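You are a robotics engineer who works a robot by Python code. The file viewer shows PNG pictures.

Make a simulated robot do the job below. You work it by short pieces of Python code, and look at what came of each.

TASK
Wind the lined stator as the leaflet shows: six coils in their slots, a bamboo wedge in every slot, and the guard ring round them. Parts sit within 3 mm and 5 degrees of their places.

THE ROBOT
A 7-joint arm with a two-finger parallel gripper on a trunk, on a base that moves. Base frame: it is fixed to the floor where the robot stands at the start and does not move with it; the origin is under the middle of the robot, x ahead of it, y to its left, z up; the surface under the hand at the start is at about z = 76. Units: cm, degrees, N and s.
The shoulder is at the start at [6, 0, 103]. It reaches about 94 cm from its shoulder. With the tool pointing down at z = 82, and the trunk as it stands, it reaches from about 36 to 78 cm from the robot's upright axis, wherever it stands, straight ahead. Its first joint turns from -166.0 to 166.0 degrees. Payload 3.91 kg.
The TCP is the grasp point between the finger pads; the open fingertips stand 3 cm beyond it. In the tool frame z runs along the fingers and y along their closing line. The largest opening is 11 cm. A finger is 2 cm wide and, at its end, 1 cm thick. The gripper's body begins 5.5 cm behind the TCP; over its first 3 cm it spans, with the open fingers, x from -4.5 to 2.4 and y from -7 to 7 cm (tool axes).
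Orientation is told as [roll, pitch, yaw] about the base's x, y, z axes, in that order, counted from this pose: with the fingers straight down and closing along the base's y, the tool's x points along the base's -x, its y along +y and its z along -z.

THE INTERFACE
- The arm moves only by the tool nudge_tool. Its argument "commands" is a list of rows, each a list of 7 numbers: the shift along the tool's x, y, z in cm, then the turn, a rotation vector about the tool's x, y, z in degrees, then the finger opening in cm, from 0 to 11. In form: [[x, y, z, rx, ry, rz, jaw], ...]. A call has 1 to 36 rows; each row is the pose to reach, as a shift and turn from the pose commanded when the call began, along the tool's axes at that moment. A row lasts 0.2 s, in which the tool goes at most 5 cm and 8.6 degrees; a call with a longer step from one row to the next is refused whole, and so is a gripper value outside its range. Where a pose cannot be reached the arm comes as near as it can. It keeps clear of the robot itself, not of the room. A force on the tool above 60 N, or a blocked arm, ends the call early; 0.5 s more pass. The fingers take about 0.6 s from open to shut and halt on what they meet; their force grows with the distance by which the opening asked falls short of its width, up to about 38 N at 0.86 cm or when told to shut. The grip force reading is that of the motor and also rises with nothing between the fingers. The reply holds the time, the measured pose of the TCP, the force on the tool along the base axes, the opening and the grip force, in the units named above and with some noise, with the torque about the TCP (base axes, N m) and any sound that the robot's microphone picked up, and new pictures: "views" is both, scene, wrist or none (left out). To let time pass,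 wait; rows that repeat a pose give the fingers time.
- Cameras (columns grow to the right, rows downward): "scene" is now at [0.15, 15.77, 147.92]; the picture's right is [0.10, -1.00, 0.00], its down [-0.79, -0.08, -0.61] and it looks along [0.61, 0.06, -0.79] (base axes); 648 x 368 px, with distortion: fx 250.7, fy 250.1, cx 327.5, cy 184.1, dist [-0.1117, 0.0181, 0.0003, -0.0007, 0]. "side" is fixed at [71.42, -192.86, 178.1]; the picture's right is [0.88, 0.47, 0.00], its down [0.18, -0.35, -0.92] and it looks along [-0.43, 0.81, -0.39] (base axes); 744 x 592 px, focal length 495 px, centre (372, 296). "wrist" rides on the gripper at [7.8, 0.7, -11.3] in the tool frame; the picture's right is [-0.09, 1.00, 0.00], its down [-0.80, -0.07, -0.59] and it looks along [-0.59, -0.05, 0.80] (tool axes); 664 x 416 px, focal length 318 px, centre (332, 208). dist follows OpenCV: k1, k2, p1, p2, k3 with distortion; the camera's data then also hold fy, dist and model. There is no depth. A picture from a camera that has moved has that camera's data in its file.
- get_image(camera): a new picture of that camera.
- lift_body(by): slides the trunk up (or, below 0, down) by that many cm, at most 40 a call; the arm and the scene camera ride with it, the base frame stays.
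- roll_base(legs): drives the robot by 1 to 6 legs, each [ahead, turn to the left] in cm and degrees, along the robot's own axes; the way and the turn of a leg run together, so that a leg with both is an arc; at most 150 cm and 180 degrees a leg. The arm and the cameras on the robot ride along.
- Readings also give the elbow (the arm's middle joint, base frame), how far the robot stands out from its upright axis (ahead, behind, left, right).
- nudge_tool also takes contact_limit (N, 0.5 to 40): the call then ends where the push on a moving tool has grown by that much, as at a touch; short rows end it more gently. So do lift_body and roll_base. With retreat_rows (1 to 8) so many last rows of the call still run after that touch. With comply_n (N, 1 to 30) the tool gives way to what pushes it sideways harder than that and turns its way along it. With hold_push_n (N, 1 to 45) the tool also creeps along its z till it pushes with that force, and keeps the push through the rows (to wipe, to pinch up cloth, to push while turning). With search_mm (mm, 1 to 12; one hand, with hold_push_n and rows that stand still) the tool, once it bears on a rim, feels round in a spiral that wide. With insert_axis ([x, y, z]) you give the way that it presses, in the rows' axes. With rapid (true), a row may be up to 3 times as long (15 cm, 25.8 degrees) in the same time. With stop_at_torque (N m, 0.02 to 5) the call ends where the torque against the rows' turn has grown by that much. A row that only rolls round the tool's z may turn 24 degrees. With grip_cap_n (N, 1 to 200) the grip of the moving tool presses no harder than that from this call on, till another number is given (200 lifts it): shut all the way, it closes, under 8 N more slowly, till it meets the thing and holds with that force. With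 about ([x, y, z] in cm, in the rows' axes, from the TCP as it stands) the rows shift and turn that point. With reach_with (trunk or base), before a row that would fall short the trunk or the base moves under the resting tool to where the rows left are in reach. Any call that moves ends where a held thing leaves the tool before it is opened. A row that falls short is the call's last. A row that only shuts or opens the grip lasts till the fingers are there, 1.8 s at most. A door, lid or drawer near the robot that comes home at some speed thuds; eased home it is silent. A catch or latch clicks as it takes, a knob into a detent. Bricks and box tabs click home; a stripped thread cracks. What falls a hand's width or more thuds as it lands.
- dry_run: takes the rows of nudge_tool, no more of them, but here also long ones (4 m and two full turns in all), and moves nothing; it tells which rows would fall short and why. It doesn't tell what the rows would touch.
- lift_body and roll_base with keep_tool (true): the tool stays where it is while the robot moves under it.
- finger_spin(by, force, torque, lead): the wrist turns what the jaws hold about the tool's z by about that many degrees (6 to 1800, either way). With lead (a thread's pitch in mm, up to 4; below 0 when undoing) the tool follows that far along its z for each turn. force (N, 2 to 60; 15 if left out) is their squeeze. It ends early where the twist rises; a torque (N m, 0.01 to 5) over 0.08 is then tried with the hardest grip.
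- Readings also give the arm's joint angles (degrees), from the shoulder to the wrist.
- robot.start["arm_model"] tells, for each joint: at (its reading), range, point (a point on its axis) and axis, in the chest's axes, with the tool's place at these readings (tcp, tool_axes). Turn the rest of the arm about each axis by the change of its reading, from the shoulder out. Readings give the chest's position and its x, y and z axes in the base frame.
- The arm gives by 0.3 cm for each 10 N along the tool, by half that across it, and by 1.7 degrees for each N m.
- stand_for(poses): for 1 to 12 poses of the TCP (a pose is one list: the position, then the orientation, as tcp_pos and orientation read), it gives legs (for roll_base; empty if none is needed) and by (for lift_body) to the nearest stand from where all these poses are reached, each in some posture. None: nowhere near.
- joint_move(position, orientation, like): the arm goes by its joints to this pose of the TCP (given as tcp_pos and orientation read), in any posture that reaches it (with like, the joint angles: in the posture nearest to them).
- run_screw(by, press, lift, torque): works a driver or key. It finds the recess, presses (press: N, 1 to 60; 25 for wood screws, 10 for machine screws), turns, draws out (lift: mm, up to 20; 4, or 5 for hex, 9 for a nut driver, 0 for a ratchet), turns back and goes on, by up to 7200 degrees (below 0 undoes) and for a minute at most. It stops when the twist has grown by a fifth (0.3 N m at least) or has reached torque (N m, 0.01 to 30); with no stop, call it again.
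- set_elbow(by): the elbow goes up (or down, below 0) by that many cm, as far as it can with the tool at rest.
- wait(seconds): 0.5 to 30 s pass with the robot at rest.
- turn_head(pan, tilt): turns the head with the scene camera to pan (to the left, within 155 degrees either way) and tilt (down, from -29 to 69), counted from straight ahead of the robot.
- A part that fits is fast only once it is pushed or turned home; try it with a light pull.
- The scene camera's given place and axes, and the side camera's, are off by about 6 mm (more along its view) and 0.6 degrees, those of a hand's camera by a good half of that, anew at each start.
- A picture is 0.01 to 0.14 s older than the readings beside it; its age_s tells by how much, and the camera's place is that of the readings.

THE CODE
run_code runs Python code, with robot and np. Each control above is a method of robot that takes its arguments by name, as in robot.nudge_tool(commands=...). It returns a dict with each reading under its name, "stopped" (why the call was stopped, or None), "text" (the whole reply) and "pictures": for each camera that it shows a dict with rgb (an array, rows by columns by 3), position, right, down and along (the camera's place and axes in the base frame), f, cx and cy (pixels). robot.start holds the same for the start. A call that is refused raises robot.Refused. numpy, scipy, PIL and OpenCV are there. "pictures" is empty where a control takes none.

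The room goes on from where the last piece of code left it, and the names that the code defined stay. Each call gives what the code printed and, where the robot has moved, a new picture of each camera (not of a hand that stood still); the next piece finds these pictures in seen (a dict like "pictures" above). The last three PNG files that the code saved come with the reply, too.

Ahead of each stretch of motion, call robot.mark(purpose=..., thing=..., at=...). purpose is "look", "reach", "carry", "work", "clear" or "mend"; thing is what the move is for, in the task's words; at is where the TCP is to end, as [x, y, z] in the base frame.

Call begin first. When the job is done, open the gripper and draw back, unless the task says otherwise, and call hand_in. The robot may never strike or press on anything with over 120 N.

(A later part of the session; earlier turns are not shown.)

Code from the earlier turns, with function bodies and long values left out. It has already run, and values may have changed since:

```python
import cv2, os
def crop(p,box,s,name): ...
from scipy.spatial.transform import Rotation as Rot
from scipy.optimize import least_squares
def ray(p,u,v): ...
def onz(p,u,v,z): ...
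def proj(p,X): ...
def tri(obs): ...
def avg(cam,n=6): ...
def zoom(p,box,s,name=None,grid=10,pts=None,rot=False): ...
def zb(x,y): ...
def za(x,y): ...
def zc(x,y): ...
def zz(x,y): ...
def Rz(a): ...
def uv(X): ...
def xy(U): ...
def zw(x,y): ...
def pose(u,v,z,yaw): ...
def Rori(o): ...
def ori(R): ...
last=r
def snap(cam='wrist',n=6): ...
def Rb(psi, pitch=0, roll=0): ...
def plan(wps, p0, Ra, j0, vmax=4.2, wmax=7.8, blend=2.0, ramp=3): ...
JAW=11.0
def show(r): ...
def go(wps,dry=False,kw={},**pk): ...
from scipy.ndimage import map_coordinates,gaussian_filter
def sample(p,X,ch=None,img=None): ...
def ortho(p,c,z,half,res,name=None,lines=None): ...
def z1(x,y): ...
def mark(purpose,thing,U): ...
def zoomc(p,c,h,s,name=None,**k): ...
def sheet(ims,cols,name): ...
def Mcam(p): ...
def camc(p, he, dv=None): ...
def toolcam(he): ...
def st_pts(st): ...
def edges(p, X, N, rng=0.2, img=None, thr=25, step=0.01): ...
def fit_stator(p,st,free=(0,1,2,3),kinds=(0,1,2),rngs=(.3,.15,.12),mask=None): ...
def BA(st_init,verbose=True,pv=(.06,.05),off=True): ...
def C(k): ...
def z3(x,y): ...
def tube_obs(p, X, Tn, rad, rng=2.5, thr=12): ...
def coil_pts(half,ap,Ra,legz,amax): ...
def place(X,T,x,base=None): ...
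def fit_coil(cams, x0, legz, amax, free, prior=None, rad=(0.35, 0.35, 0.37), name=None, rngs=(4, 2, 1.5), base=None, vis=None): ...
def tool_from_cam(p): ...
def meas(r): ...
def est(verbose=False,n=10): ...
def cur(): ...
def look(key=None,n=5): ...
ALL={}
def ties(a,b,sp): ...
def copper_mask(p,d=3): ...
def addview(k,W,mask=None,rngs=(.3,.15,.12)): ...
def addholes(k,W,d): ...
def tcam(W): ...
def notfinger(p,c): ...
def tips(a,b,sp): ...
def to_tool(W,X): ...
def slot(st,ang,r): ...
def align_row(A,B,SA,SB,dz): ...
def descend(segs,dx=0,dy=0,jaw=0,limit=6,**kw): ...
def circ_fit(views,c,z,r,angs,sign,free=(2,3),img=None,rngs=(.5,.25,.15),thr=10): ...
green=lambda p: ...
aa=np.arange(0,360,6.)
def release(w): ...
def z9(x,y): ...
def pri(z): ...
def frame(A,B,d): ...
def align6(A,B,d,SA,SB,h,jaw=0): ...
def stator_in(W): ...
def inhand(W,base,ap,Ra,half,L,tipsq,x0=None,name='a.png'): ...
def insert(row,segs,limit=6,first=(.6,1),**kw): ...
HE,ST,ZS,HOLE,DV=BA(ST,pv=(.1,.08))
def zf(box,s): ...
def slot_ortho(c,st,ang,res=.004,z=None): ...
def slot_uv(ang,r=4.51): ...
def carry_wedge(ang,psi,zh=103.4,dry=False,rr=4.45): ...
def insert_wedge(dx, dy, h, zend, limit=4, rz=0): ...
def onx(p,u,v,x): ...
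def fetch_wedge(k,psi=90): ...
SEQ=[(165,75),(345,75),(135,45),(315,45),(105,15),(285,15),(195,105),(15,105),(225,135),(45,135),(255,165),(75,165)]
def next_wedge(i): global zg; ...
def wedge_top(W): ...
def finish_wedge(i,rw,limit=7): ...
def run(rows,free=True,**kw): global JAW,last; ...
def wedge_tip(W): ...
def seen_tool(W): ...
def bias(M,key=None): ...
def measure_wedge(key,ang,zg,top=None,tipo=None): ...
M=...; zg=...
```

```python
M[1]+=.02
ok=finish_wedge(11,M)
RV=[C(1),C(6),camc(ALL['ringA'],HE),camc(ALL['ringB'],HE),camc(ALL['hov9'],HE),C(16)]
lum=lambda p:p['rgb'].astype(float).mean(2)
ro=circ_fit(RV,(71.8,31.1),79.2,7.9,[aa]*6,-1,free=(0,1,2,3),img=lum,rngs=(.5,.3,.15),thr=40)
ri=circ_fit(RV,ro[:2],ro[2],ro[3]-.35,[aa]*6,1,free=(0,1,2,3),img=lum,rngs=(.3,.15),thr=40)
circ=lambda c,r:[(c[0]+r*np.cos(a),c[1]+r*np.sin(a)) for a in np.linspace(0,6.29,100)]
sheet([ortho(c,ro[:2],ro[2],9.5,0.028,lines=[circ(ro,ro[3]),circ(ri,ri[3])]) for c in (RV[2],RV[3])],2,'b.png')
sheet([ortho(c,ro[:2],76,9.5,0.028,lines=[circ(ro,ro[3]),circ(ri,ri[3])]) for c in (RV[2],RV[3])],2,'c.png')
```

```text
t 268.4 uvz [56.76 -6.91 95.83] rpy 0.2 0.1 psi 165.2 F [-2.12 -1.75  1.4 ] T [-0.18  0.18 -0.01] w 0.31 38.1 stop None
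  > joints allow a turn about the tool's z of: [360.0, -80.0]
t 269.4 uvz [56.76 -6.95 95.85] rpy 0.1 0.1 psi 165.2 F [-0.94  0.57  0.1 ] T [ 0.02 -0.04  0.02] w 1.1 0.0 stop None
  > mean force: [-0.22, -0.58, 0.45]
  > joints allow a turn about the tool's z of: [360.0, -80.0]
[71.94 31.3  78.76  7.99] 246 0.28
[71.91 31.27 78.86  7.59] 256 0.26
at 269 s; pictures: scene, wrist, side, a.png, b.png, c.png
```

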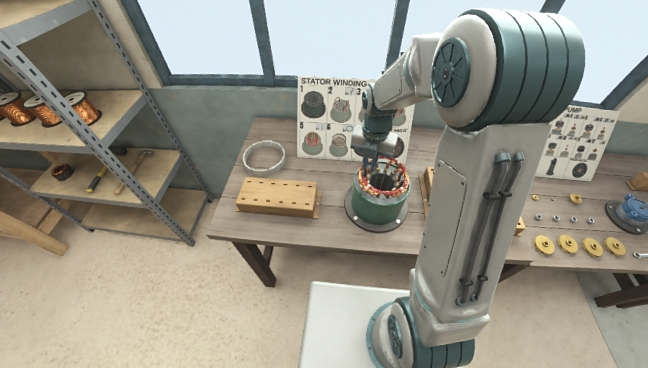

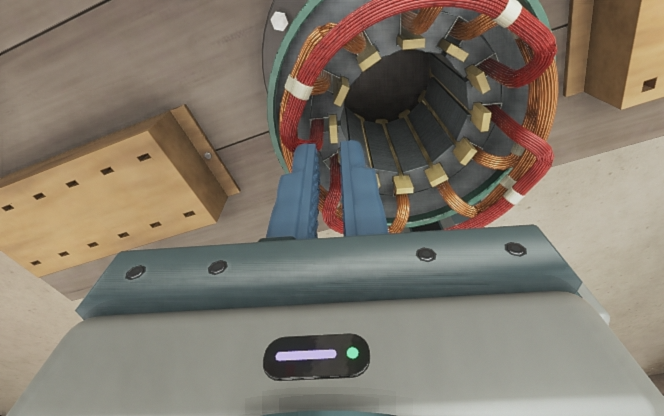

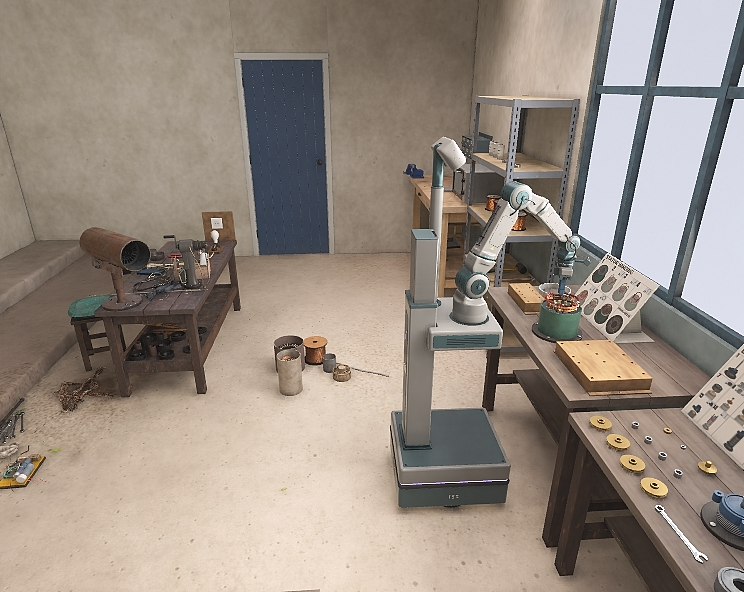

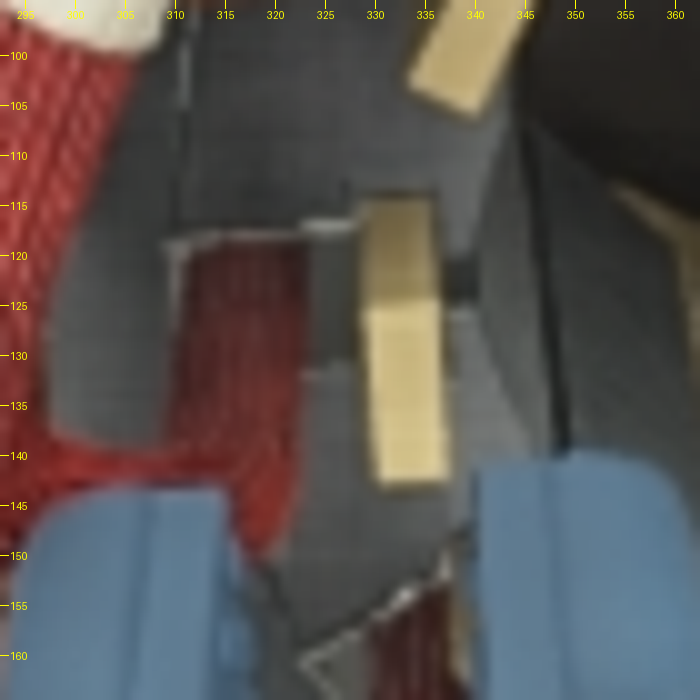

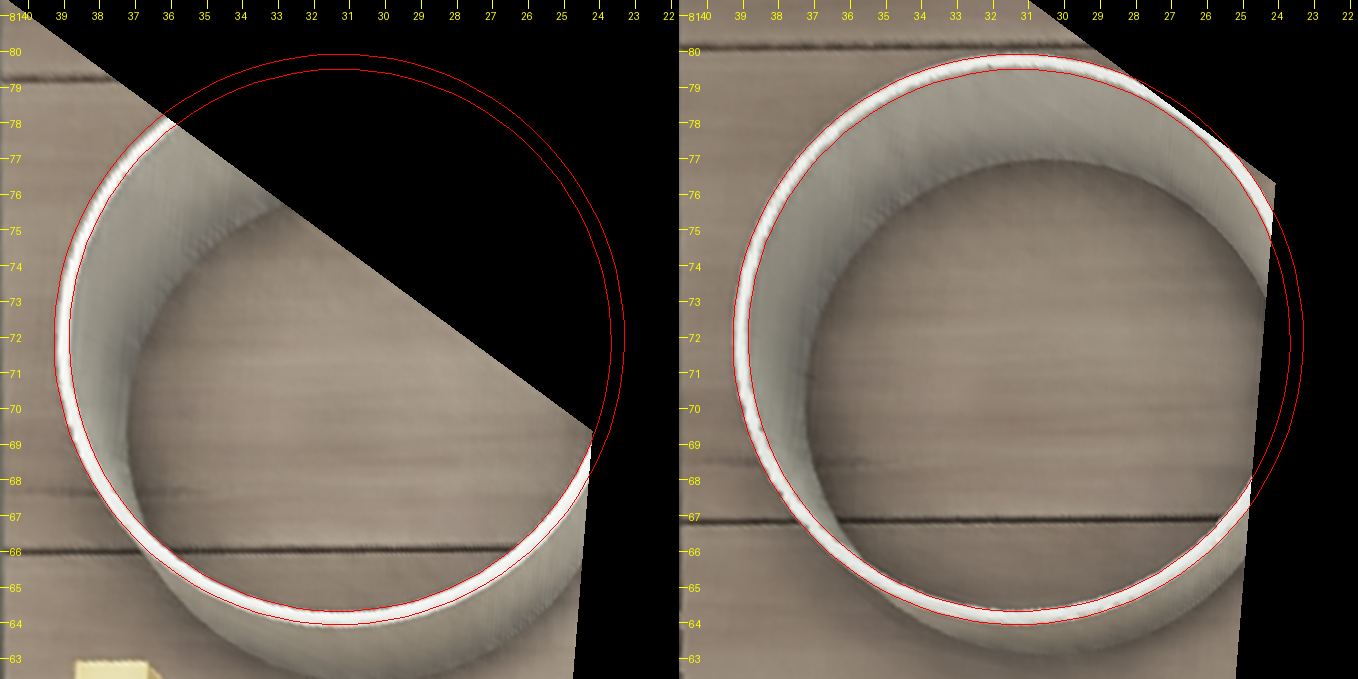

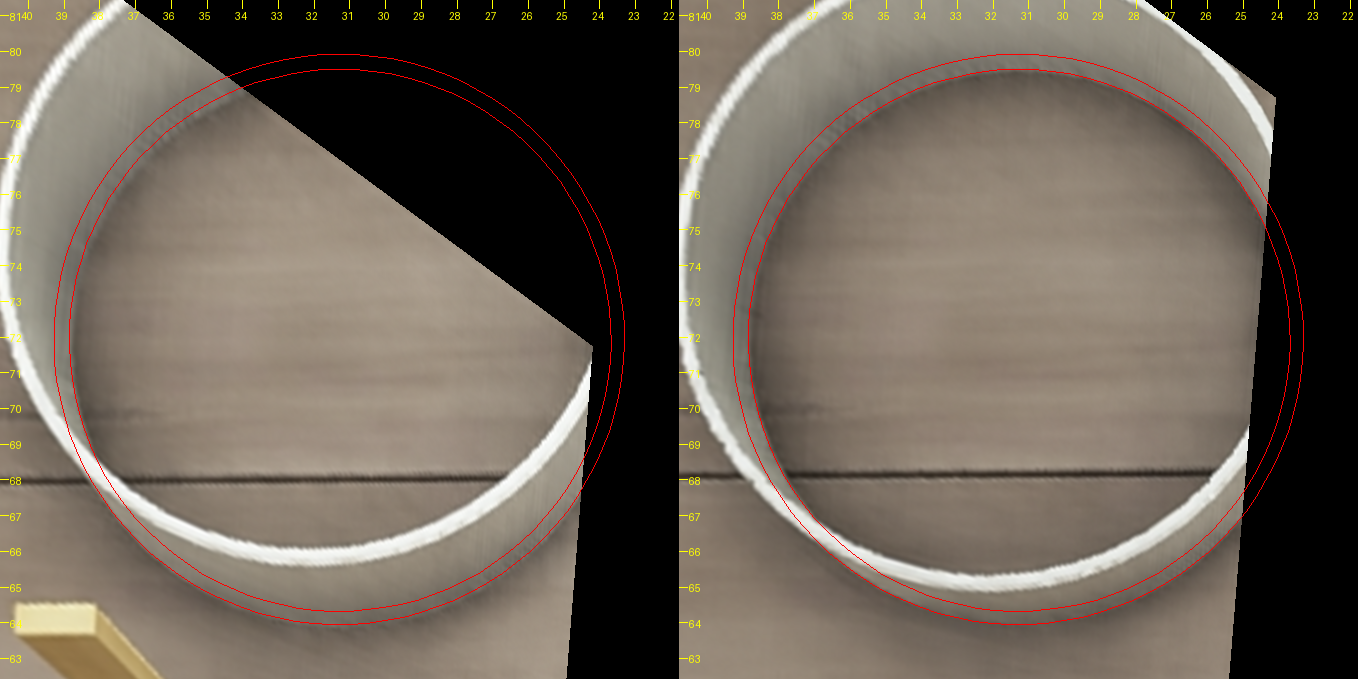

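```python
def camst(W):
    # camera corrected so that the stator is at its mean place
    s=stator_in(W);c=camc(W,HE);c['position']=c['position']+xy(ST[:3]-s[:3]);return c
Vs=[camst(ALL[k]) for k in ('hov10','hov11','hov8','hov9')]
sheet([ortho(c,ST[:2],90.85,9,0.026,lines=[circ(ST,7.6)]) for c in Vs],2,'a.png')
def wedge_overlay(W,name,box,s):
    c=camst(W);pts=[]
    for ang in range(15,360,30):
        a=np.radians(ang+ST[3]);er=xy([np.cos(a),np.sin(a),0]);et=xy([-np.sin(a),np.cos(a),0]);g0=slot(ST,ang,4.51)
        pts+=[g0+er*i*.2+et*j*.55+[0,0,1.55] for i in (-1,1) for j in (-1,1)]
    zoom(W,box,s,name,pts=proj(c,pts))
wedge_overlay(ALL['rel11'],'b.png',(310,15,520,215),6)
rim_i=circ_fit([camst(ALL[k]) for k in (8,13,17,23,26)],ST[:2],88.7,8.1,[aa]*5,1,free=(0,1,2,3),img=lambda p:p['rgb'][...,1].astype(float),rngs=(.2,.12))
rim_o=circ_fit([camst(ALL[k]) for k in (8,13,17,23,26)],ST[:2],88.7,8.5,[aa]*5,-1,free=(0,1,2,3),img=lambda p:p['rgb'][...,1].astype(float),rngs=(.2,.12))
sheet([ortho(camst(ALL[k]),c_,88.7,1.5,.0045,lines=[circ(ST,8.1),circ(ST,8.5)]) for k,c_ in ((8,(ST[0]-5.8,ST[1]+5.8)),(13,(ST[0]-5.8,ST[1]-5.8)))],2,'c.png')
```

```text
[ 55.6  -11.51  88.61   8.08] 134 0.51
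[ 55.56 -11.51  88.71   8.47] 107 0.25
at 269 s; pictures: a.png, b.png, c.png
```

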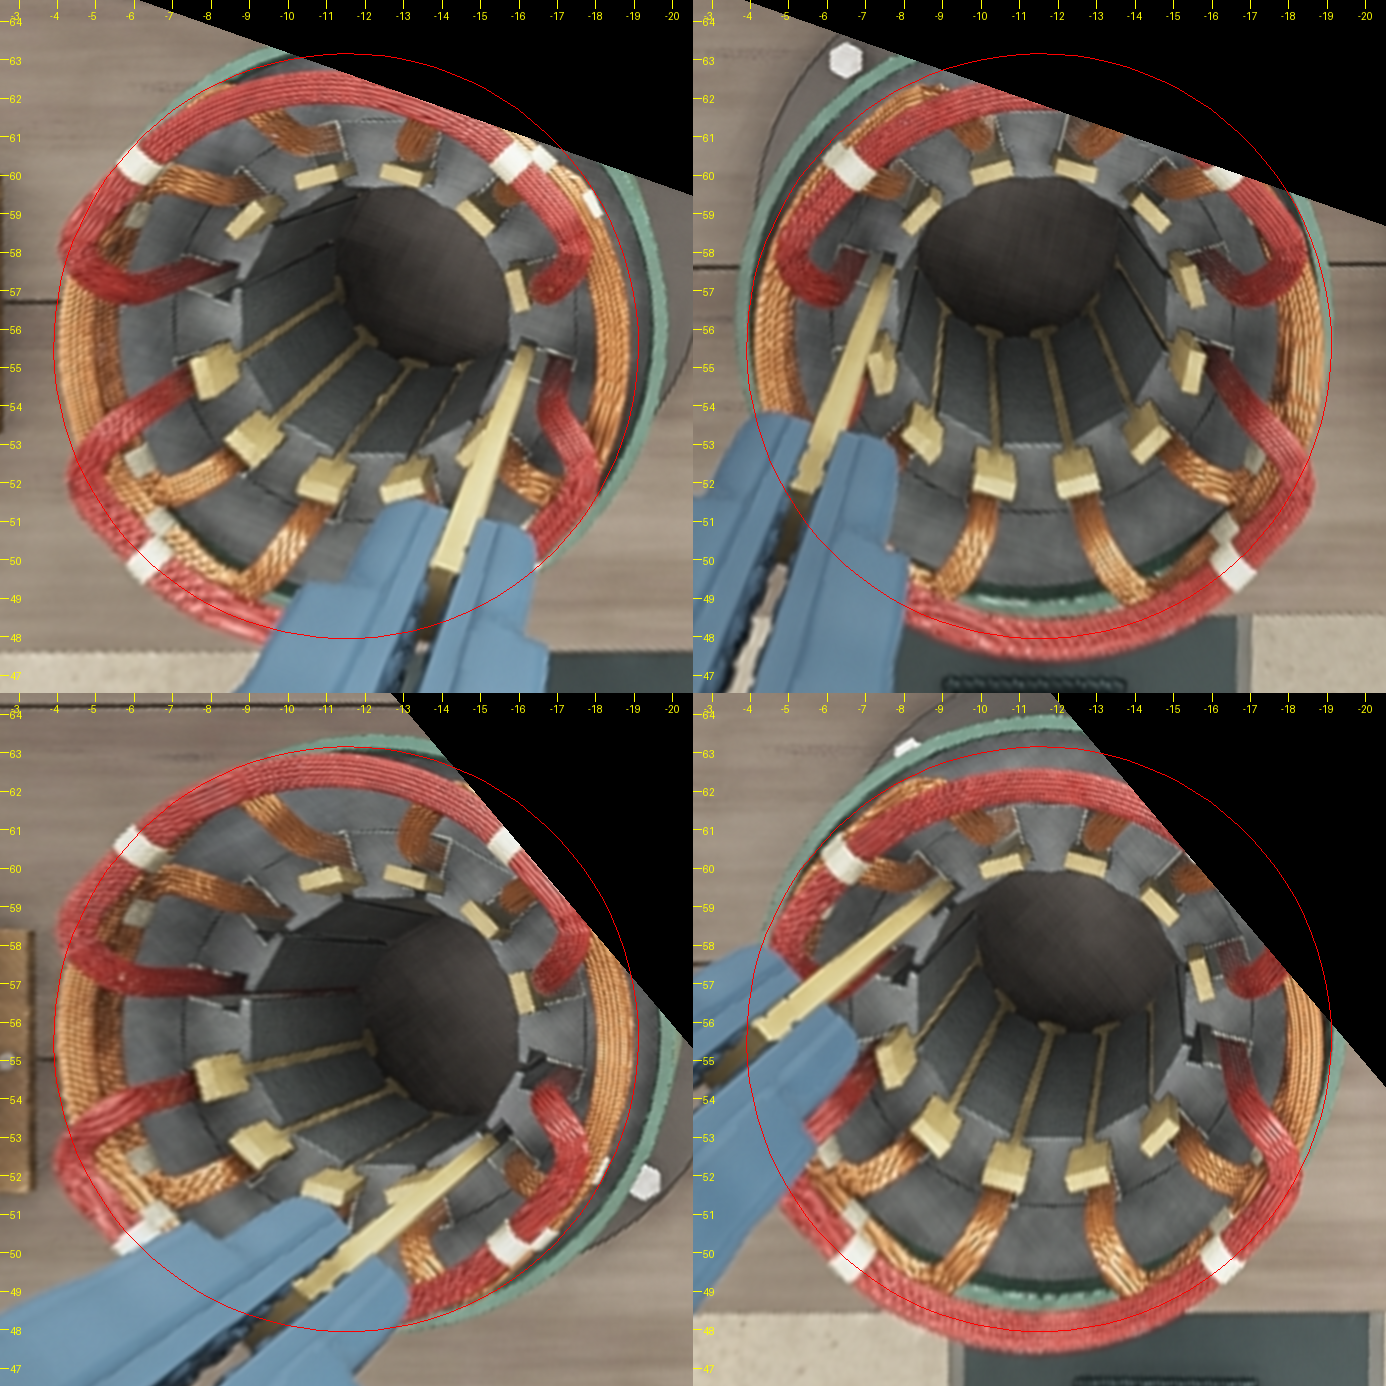

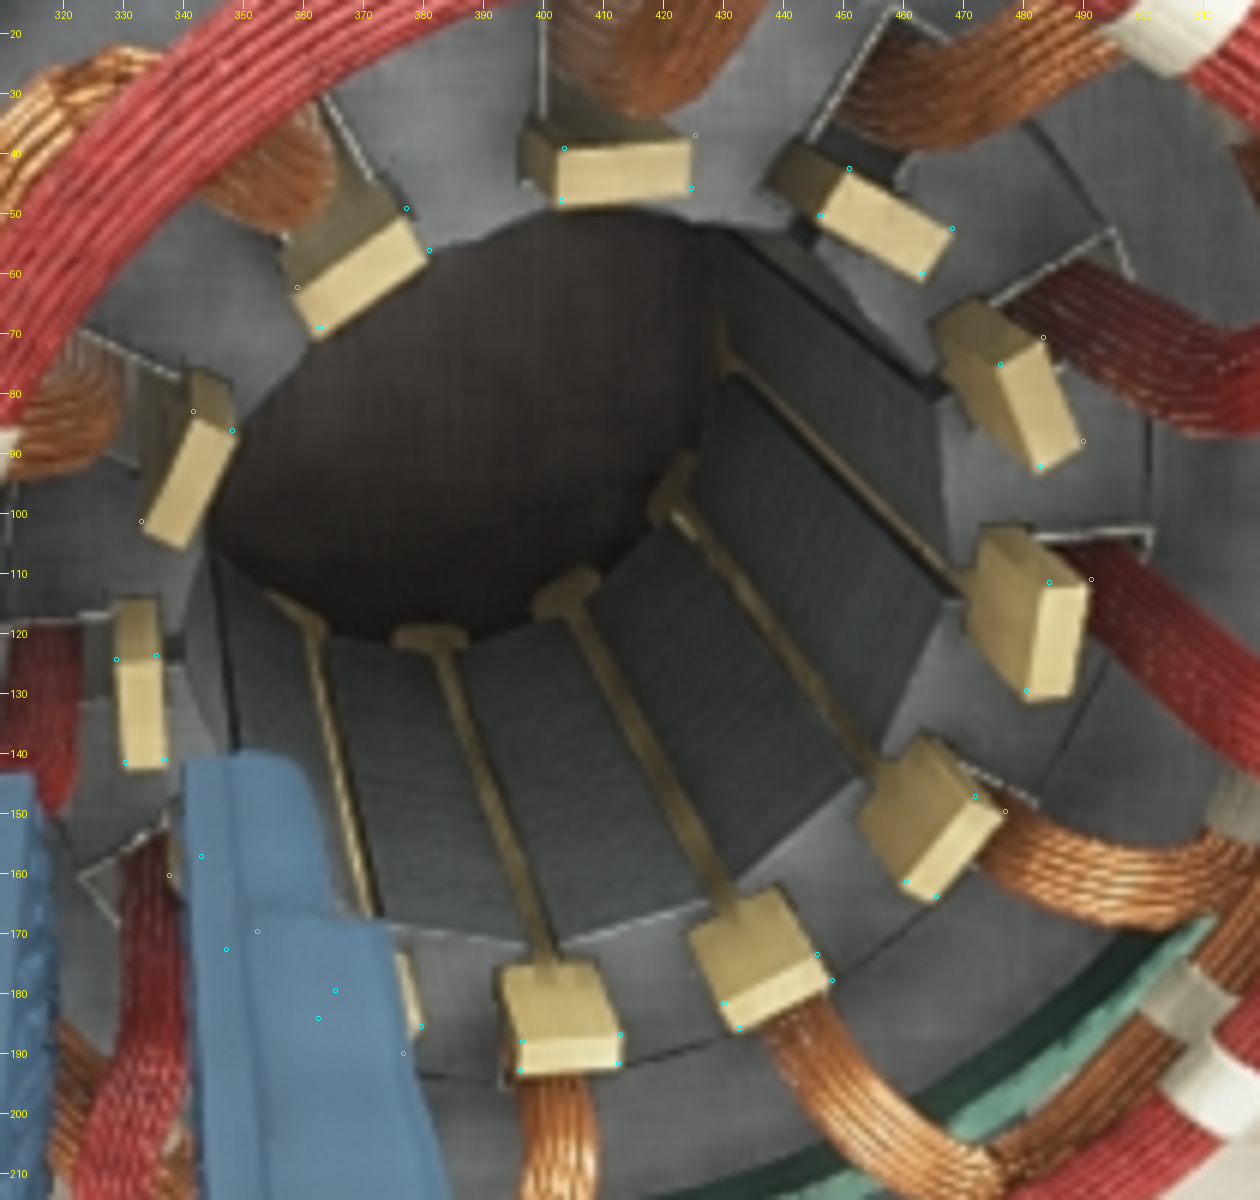

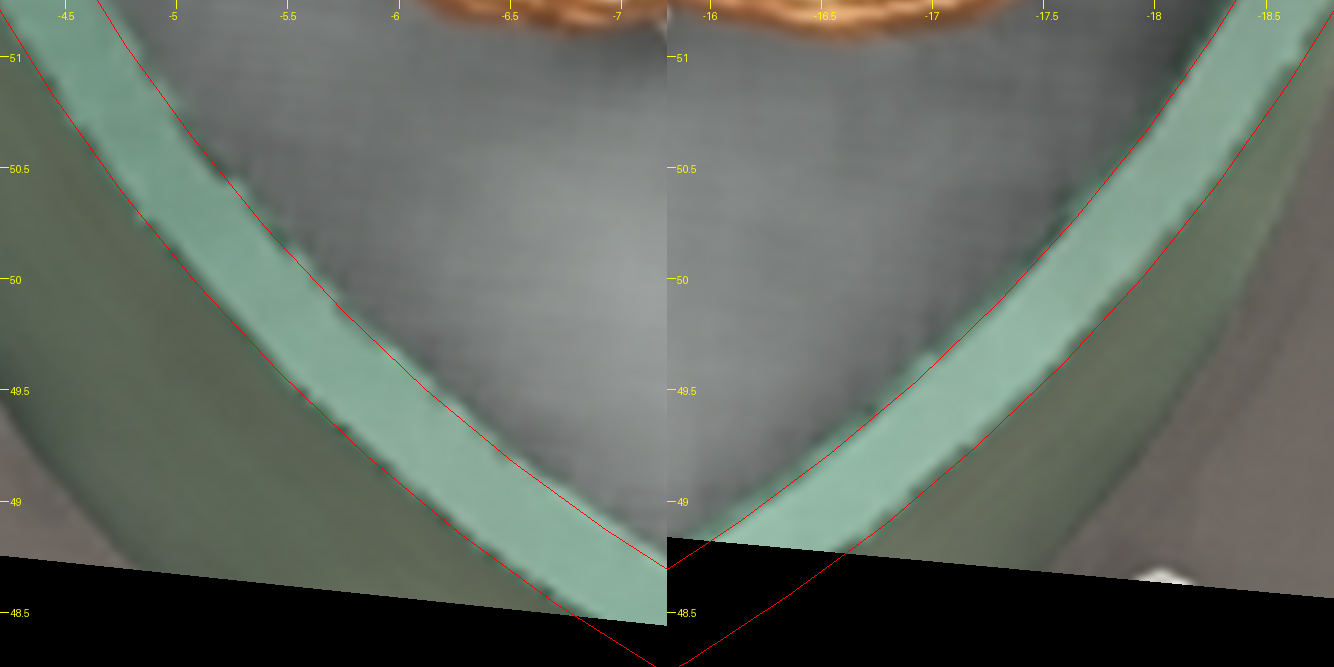

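```python
mark('reach','guard ring',[64.13,31.28,80.95])
p,R=cur();U=uv(p)
wp=[(xy([U[0],U[1],98]),None,JAW,2.5),(xy([58.5,4,97.5]),Rb(140),1.6),(xy([63.8,29,88]),Rb(90),2.2),(xy([64.13,31.28,85.5]),None,2.2,3),(xy([64.13,31.28,83.3]),None,2.2,2)]
go(wp)
WR=look('ringC')
c=camc(WR,HE)
print(uv(tool_from_cam(WR)[0]),uv(cur()[0]))
ro2=circ_fit([c],ro[:2],78.8,7.99,[np.arange(0,360,3.)],-1,free=(0,1,2),img=lum,rngs=(.4,.2,.12),thr=30)
ri2=circ_fit([c],ro[:2],78.8,7.6,[np.arange(0,360,3.)],1,free=(0,1,2),img=lum,rngs=(.3,.2,.12),thr=30)
```

```text
t 272.8 uvz [64.22 31.41 83.32] rpy 0.1 0.1 psi 90.1 F [ 0.55 -0.45  0.  ] T [0.01 0.01 0.01] w 2.23 0.2 stop None
  > joints allow a turn about the tool's z of: [240.0, -140.0]
[64.12 31.43 83.29] [64.13 31.31 83.3 ]
[72.89 30.85 77.99  7.99] 8 0.3
[71.9  31.01 79.04  7.6 ] 2 0.0
at 273 s; pictures: scene, wrist, side
```

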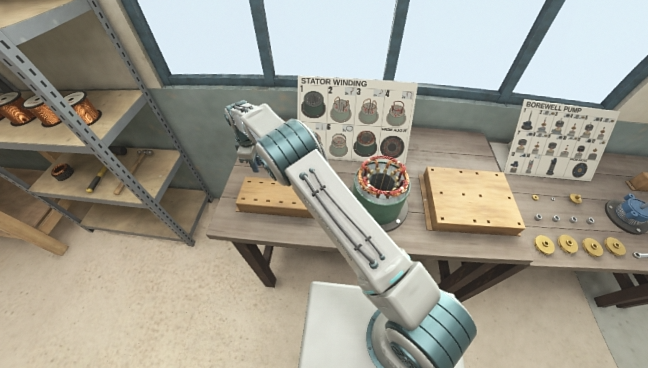

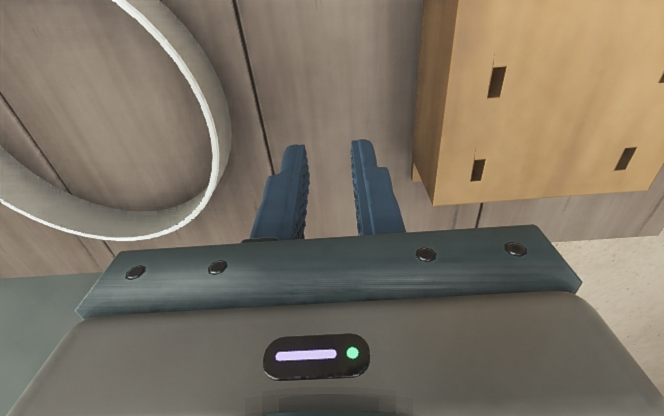

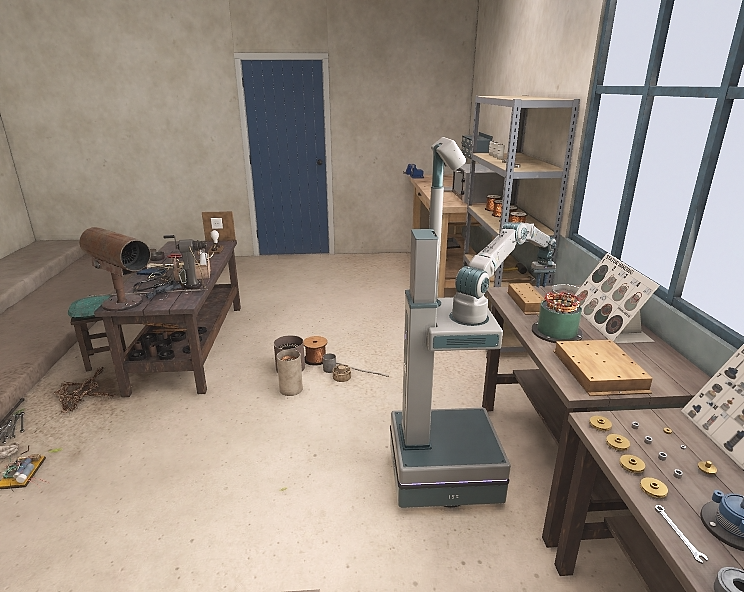

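```python
print(last['text'])
sheet([ortho(cc,(72,31),78.8,16,0.047,lines=[circ(ro,ro[3])]) for cc in (c,RV[3])],2,'a.png')
S_=snap('scene');D_=snap('side')
sheet([zoom(S_,(200,110,320,210),5.5),zoom(D_,(500,250,610,340),6)],2,'b.png')
```

```text
time: 272.8
tcp_pos: [38.45, 60.27, 83.32]
orientation: [0.1, 0.1, 121.5]
force: [0.7, -0.1, 0.0]
ft_torque: [0.0, 0.01, 0.01]
width: 2.23
finger_force: 0.2
joint angles: [-47.8, 64.8, -9.6, 51.8, 9.6, 64.1, -51.0]
elbow: [27.65, 28.89, 115.97]
joints allow a turn about the tool's z of: [240.0, -140.0]
trunk travel left (down, up): [-47.6, 13.4]
robot x, y, heading: [14.91, -9.28, 30.7]
stands out: [61.4, 25.0, 53.3, 25.8]
chest position: [15.11, -9.18, 103.01]
chest axes: [[0.8584, 0.513, 0.0], [-0.513, 0.8584, -0.0002], [-0.0001, 0.0002, 1.0]]
head pan, tilt: [5.5, 52.4]
at 273 s; pictures: a.png, b.png
```

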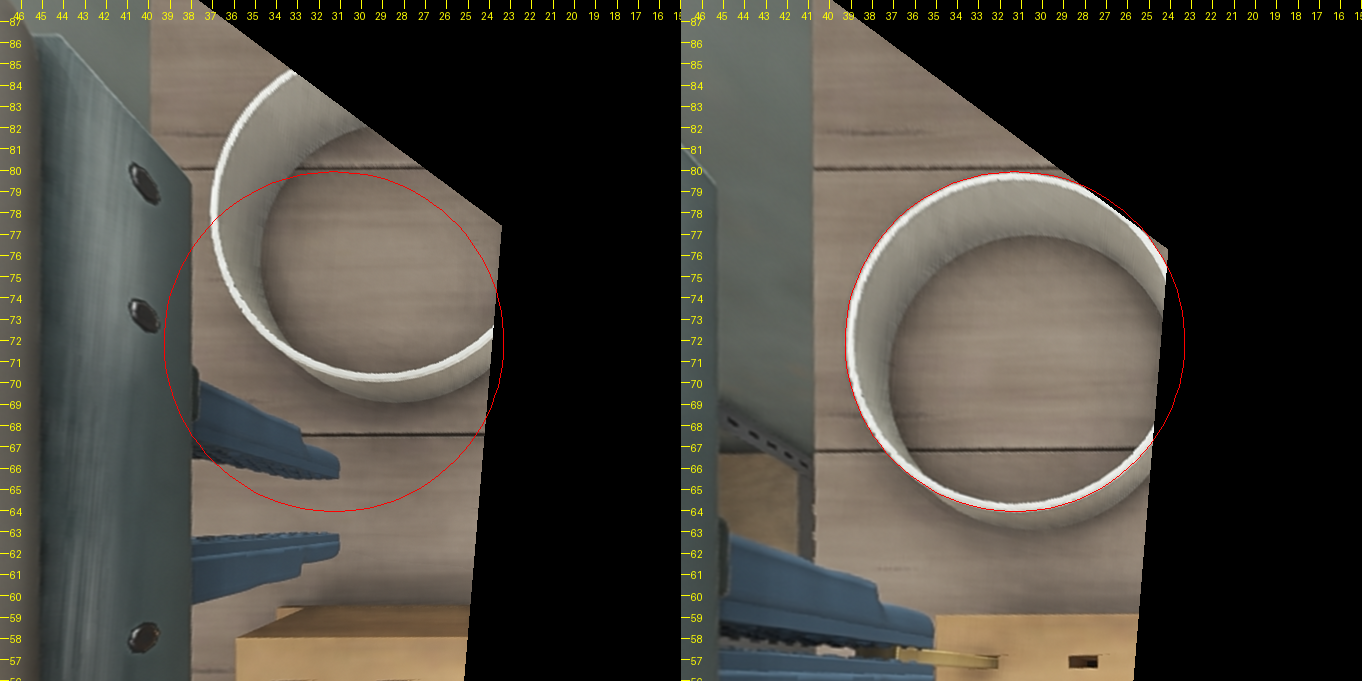

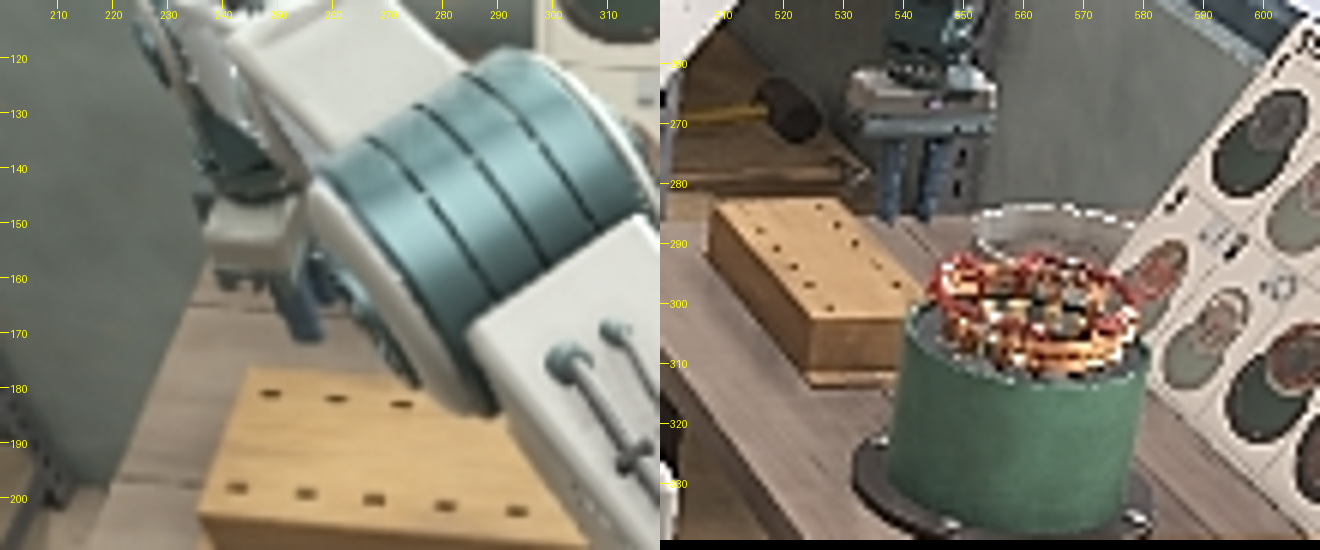

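```python
A3=np.arange(0,360,3.)
ro2=circ_fit([c],(78.1,29.05),78.8,7.99,[A3],-1,free=(0,1,2),img=lum,rngs=(.5,.3,.15,.12),thr=30)
ri2=circ_fit([c],ro2[:2],78.8,7.6,[A3],1,free=(0,1,2),img=lum,rngs=(.3,.2,.12),thr=30)
ro3=circ_fit([c],ro2[:2],78.8,7.99,[A3],-1,free=(0,1),img=lum,rngs=(.2,.12),thr=30)
ortho(c,ro3[:2],78.8,10,0.025,'a.png',lines=[circ(ro3,7.99),circ(ro3,7.6)])
print('lowest fingertip on the way in: ',min(uv(w[0])[2] for w in wp)-3)
off=uv(cur()[0])-uv(tool_from_cam(WR)[0]);RC=ro3[:2]+off[:2];print(RC,off)
for az in (180,190):
    gp=RC+7.79*np.array([np.cos(np.radians(az)),np.sin(np.radians(az))]);print(az,gp)
    go([(xy([*gp,83.3]),Rb(az-90),2.2),(xy([*gp,80.95]),None,2.2),(xy([gp[0]-.3,gp[1]-.2,85]),None,2.2),(xy([62,20,94]),Rb(60),2.2),(xy([55.55,-3.7,100]),Rb(0),2.2)],dry=True)
```

```text
[78.08 29.22 78.69  7.99] 49 0.09
[78.07 29.23 78.73  7.6 ] 56 0.14
[78.04 29.15 78.8   7.99] 48 0.25
lowest fingertip on the way in:  80.3
[78.04 29.03] [ 0.   -0.12  0.01]
180 [70.25 29.03]
17 every row is in reach
190 [70.37 27.68]
18 every row is in reach
at 273 s; pictures: scene, wrist, side, a.png
```

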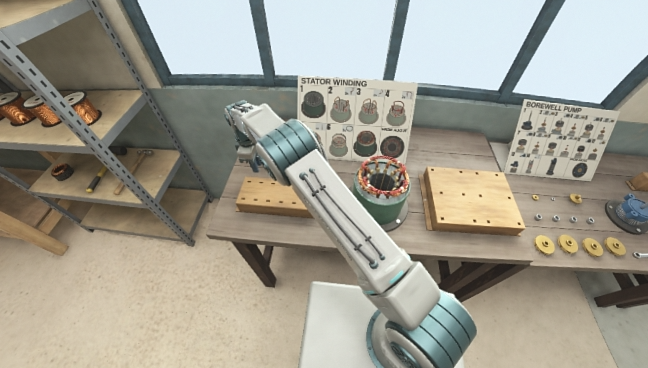

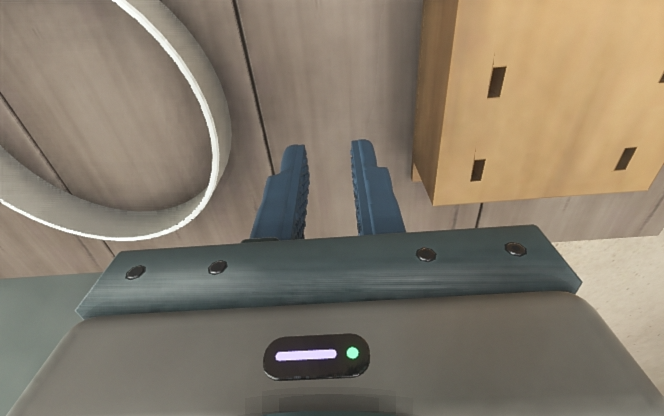

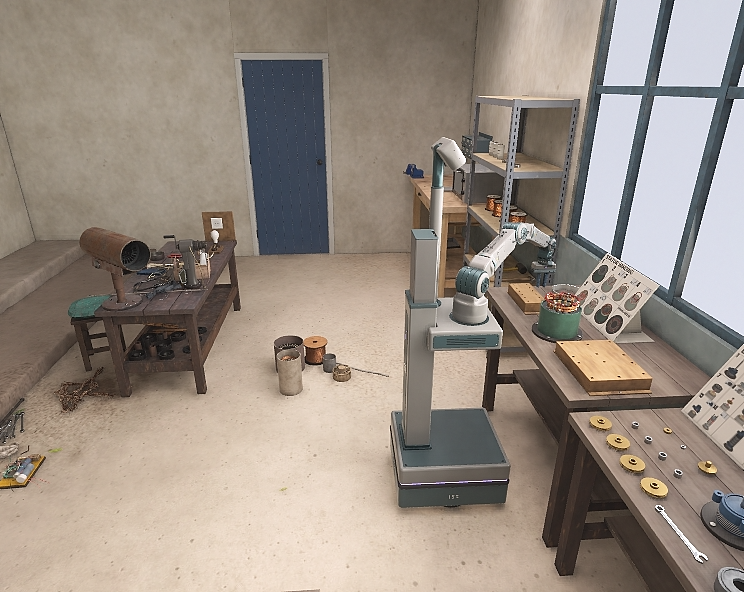

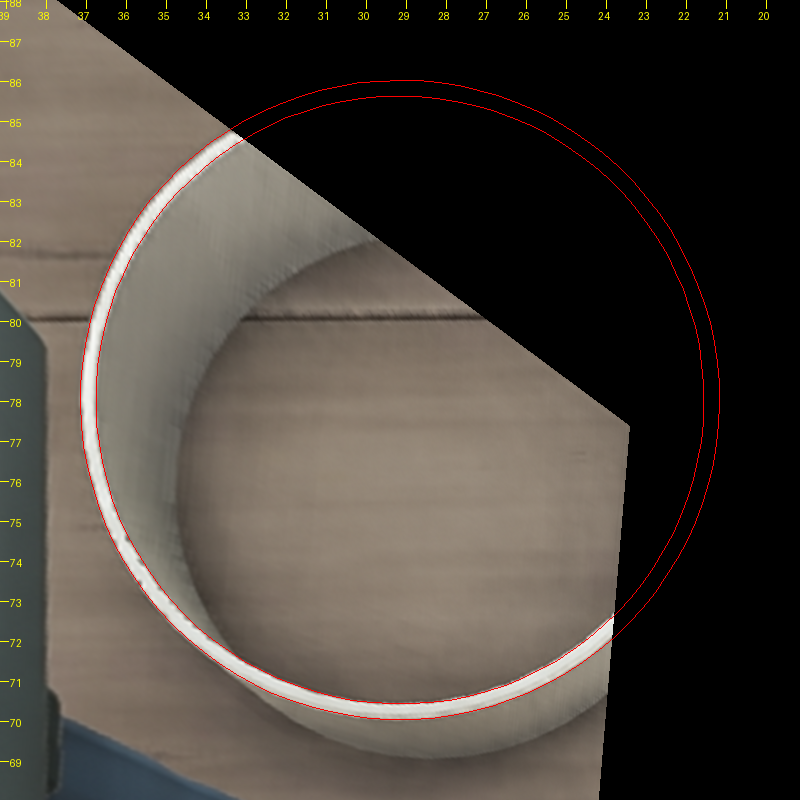

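```python
RC=np.array([78.07,29.12]);az=190;gp=RC+7.79*np.array([np.cos(np.radians(az)),np.sin(np.radians(az))])
mark('reach','guard ring',[*gp,80.8])
go([(xy([*gp,83.3]),Rb(az-90),2.2),(xy([*gp,80.8]),None,2.2,1.5)],vmax=3,blend=1.5)
WR2=look('ringD');T=tcam(WR2)
def ring_in_hand(W,x0,rng=(.5,.25,.15,.12),free=range(5),name='a.png'):
    # x: centre of the top face in the tool frame, tilt about tool x and y (deg)
    T=tcam(W);x=np.array(x0,float);a=np.radians(np.arange(0,360,2.));free=list(free)
    def pts(x,r):
        R=Rot.from_rotvec([x[3],x[4],0],degrees=True).as_matrix();e=np.c_[np.cos(a),np.sin(a),0*a]@R.T;return x[:3]+e*r,e
    g=T['rgb'].astype(float).mean(2);bl=copper_mask(W,1)
    for rg in rng:
        O=[]
        for r_,sg in ((7.99,-1),(7.6,1)):
            X,e=pts(x,r_);q,n,ok=edges(T,X,e*sg,rg,img=g,thr=25)
            mid=proj(T,pts(x,7.8)[0]);ok&=map_coordinates(cv2.dilate(g,np.ones((7,7))),[mid[:,1],mid[:,0]],order=1)>170
            ok&=~((q[:,0]>265)&(q[:,0]<390)&(q[:,1]>138));O.append((r_,q,n,ok))
        def f(y):
            z=x.copy();z[free]=y;return np.concatenate([((proj(T,pts(z,r_)[0])-q)*n).sum(1)[ok] for r_,q,n,ok in O])
        s=least_squares(f,x[free],loss='cauchy',f_scale=.4);x[free]=s.x
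    print('ring',np.array2string(x,precision=3),len(s.fun),np.median(np.abs(s.fun)).round(2),'sd',np.sqrt(np.diag(np.linalg.inv(s.jac.T@s.jac)))*.4)
    zoom(W,(0,0,420,260),3.2,name,grid=20,pts=np.r_[proj(T,pts(x,7.99)[0][::2]),proj(T,pts(x,7.6)[0][::2])]);return x
xr=ring_in_hand(WR2,[0,-7.79,2.08,0,0],free=(0,1,2))
```

```text
t 274.7 uvz [70.51 27.86 80.91] rpy 0.1 0.2 psi 100.0 F [-0.19 -0.12 -0.8 ] T [-0.03  0.02  0.03] w 2.23 0.0 stop None
  > joints allow a turn about the tool's z of: [250.0, -120.0]
ring [-0.003 -7.774  2.066  0.     0.   ] 122 0.29 sd [0.   0.01 0.01]
at 275 s; pictures: scene, wrist, side, a.png
```

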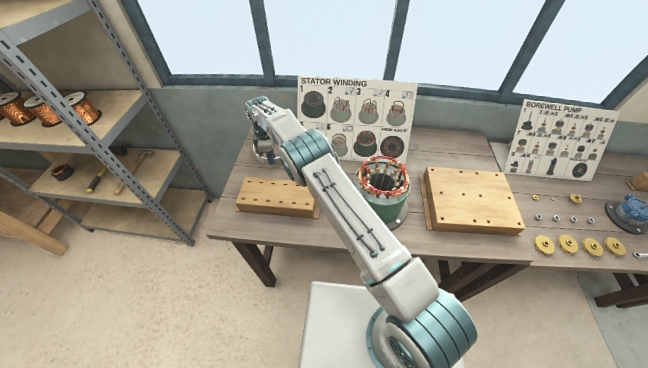

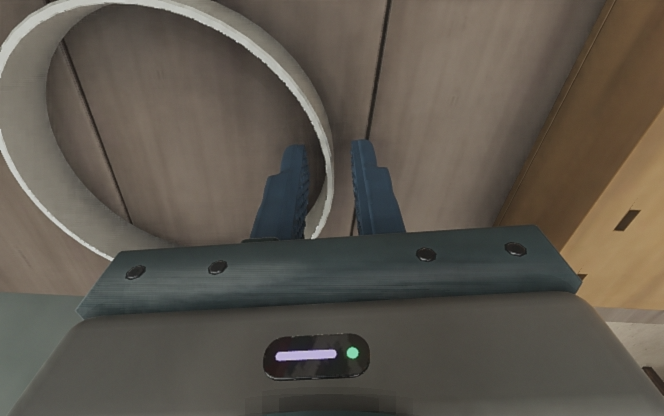

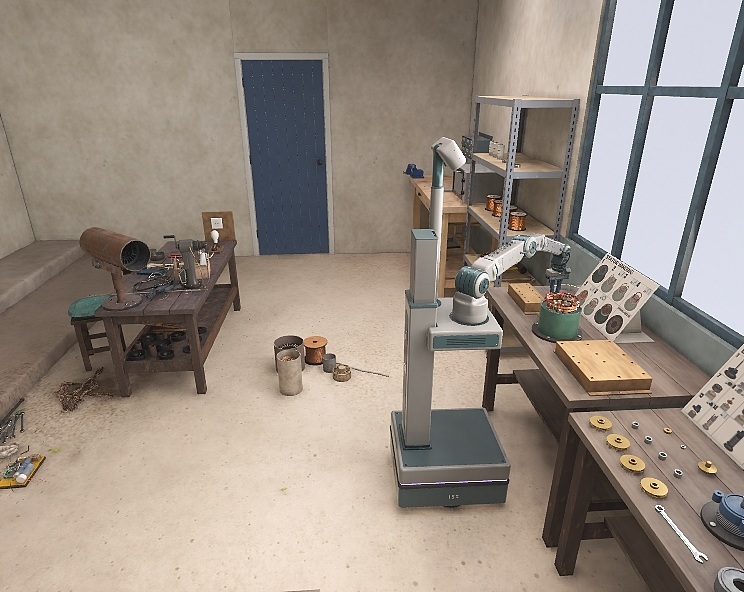

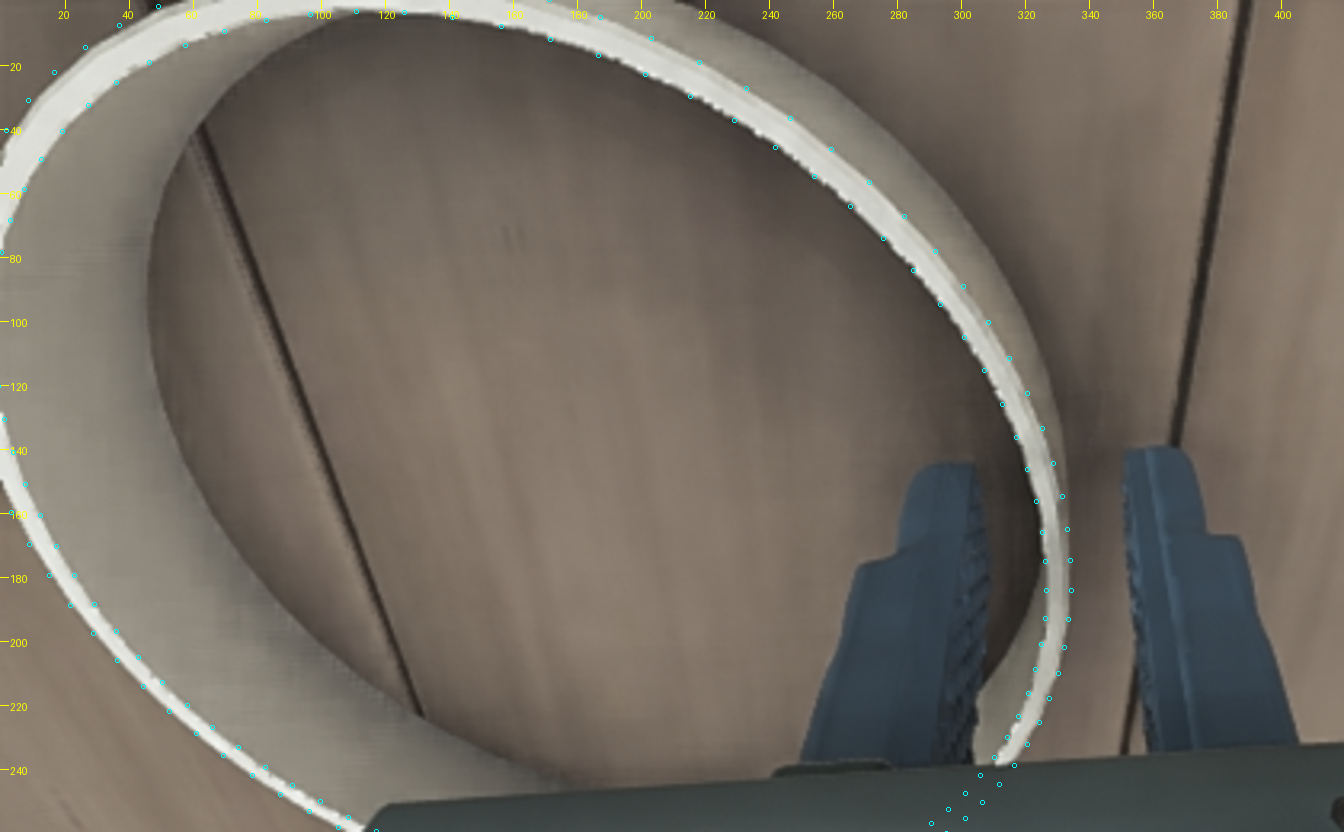

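```python
r=run([[0,0,0,0,0,0,0]]);assert .1<r['width']<.7
mark('carry','guard ring',[55.55,-3.7,94.4])
p,R=cur();U=uv(p)
go([(xy([U[0]-.3,U[1]-.1,84.3]),None,0,1.2)],blend=1.5)
WR3=look('ringE')
def ring_in_hand(W,x0,rng=(.5,.25,.15,.12),free=range(5),name='a.png',thr=165):
    T=tcam(W);x=np.array(x0,float);a=np.radians(np.arange(0,360,2.));free=list(free)
    def pts(x,r):
        R=Rot.from_rotvec([x[3],x[4],0],degrees=True).as_matrix();e=np.c_[np.cos(a),np.sin(a),0*a]@R.T;return x[:3]+e*r,e
    g=T['rgb'].astype(float).min(2)
    for rg in rng:
        O=[]
        for r_,sg in ((7.95,-1),(7.63,1)):
            X,e=pts(x,r_);q,n,ok=edges(T,X,e*sg,rg,img=g,thr=25)
            ok&=map_coordinates(cv2.dilate(g,np.ones((7,7))),[q[:,1],q[:,0]],order=1)>thr
            ok&=~((q[:,0]>265)&(q[:,0]<390)&(q[:,1]>138));O.append((r_,q,n,ok))
        def f(y):
            z=x.copy();z[free]=y;return np.concatenate([((proj(T,pts(z,r_)[0])-q)*n).sum(1)[ok] for r_,q,n,ok in O])
        s=least_squares(f,x[free],loss='cauchy',f_scale=.4);x[free]=s.x
    print('ring',np.array2string(x,precision=3),len(s.fun),np.median(np.abs(s.fun)).round(2),'sd',np.sqrt(np.diag(np.linalg.inv(s.jac.T@s.jac)))*.4)
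    zoom(W,(0,0,420,260),3.2,name,grid=20,pts=np.r_[proj(T,pts(x,7.95)[0][::2]),proj(T,pts(x,7.63)[0][::2])]);return x
xr0=ring_in_hand(WR2,xr,name='b.png')
xr=ring_in_hand(WR3,xr,rng=(.9,.5,.25,.15,.12))
```

```text
t 275.3 uvz [70.52 27.89 80.9 ] rpy 0.1 0.2 psi 100.0 F [-0.7   0.78 -0.6 ] T [0.05 0.   0.01] w 0.29 37.9 stop None
  > mean force: [0.33, 0.09, 0.6]
  > joints allow a turn about the tool's z of: [250.0, -120.0]
t 276.6 uvz [70.32 27.71 84.43] rpy 0.1 0.2 psi 100.0 F [-0.26  0.16 -0.3 ] T [-0.    0.01  0.04] w 0.29 37.9 stop None
  > joints allow a turn about the tool's z of: [250.0, -120.0]
ring [-0.019 -7.723  1.969 -0.447 -0.229] 136 0.26 sd [0.   0.02 0.04 0.19 0.12]
ring [ 0.054 -7.744  2.02  -0.306 -0.284] 127 0.27 sd [0.   0.02 0.04 0.21 0.13]
at 277 s; pictures: scene, wrist, side, b.png, a.png
```

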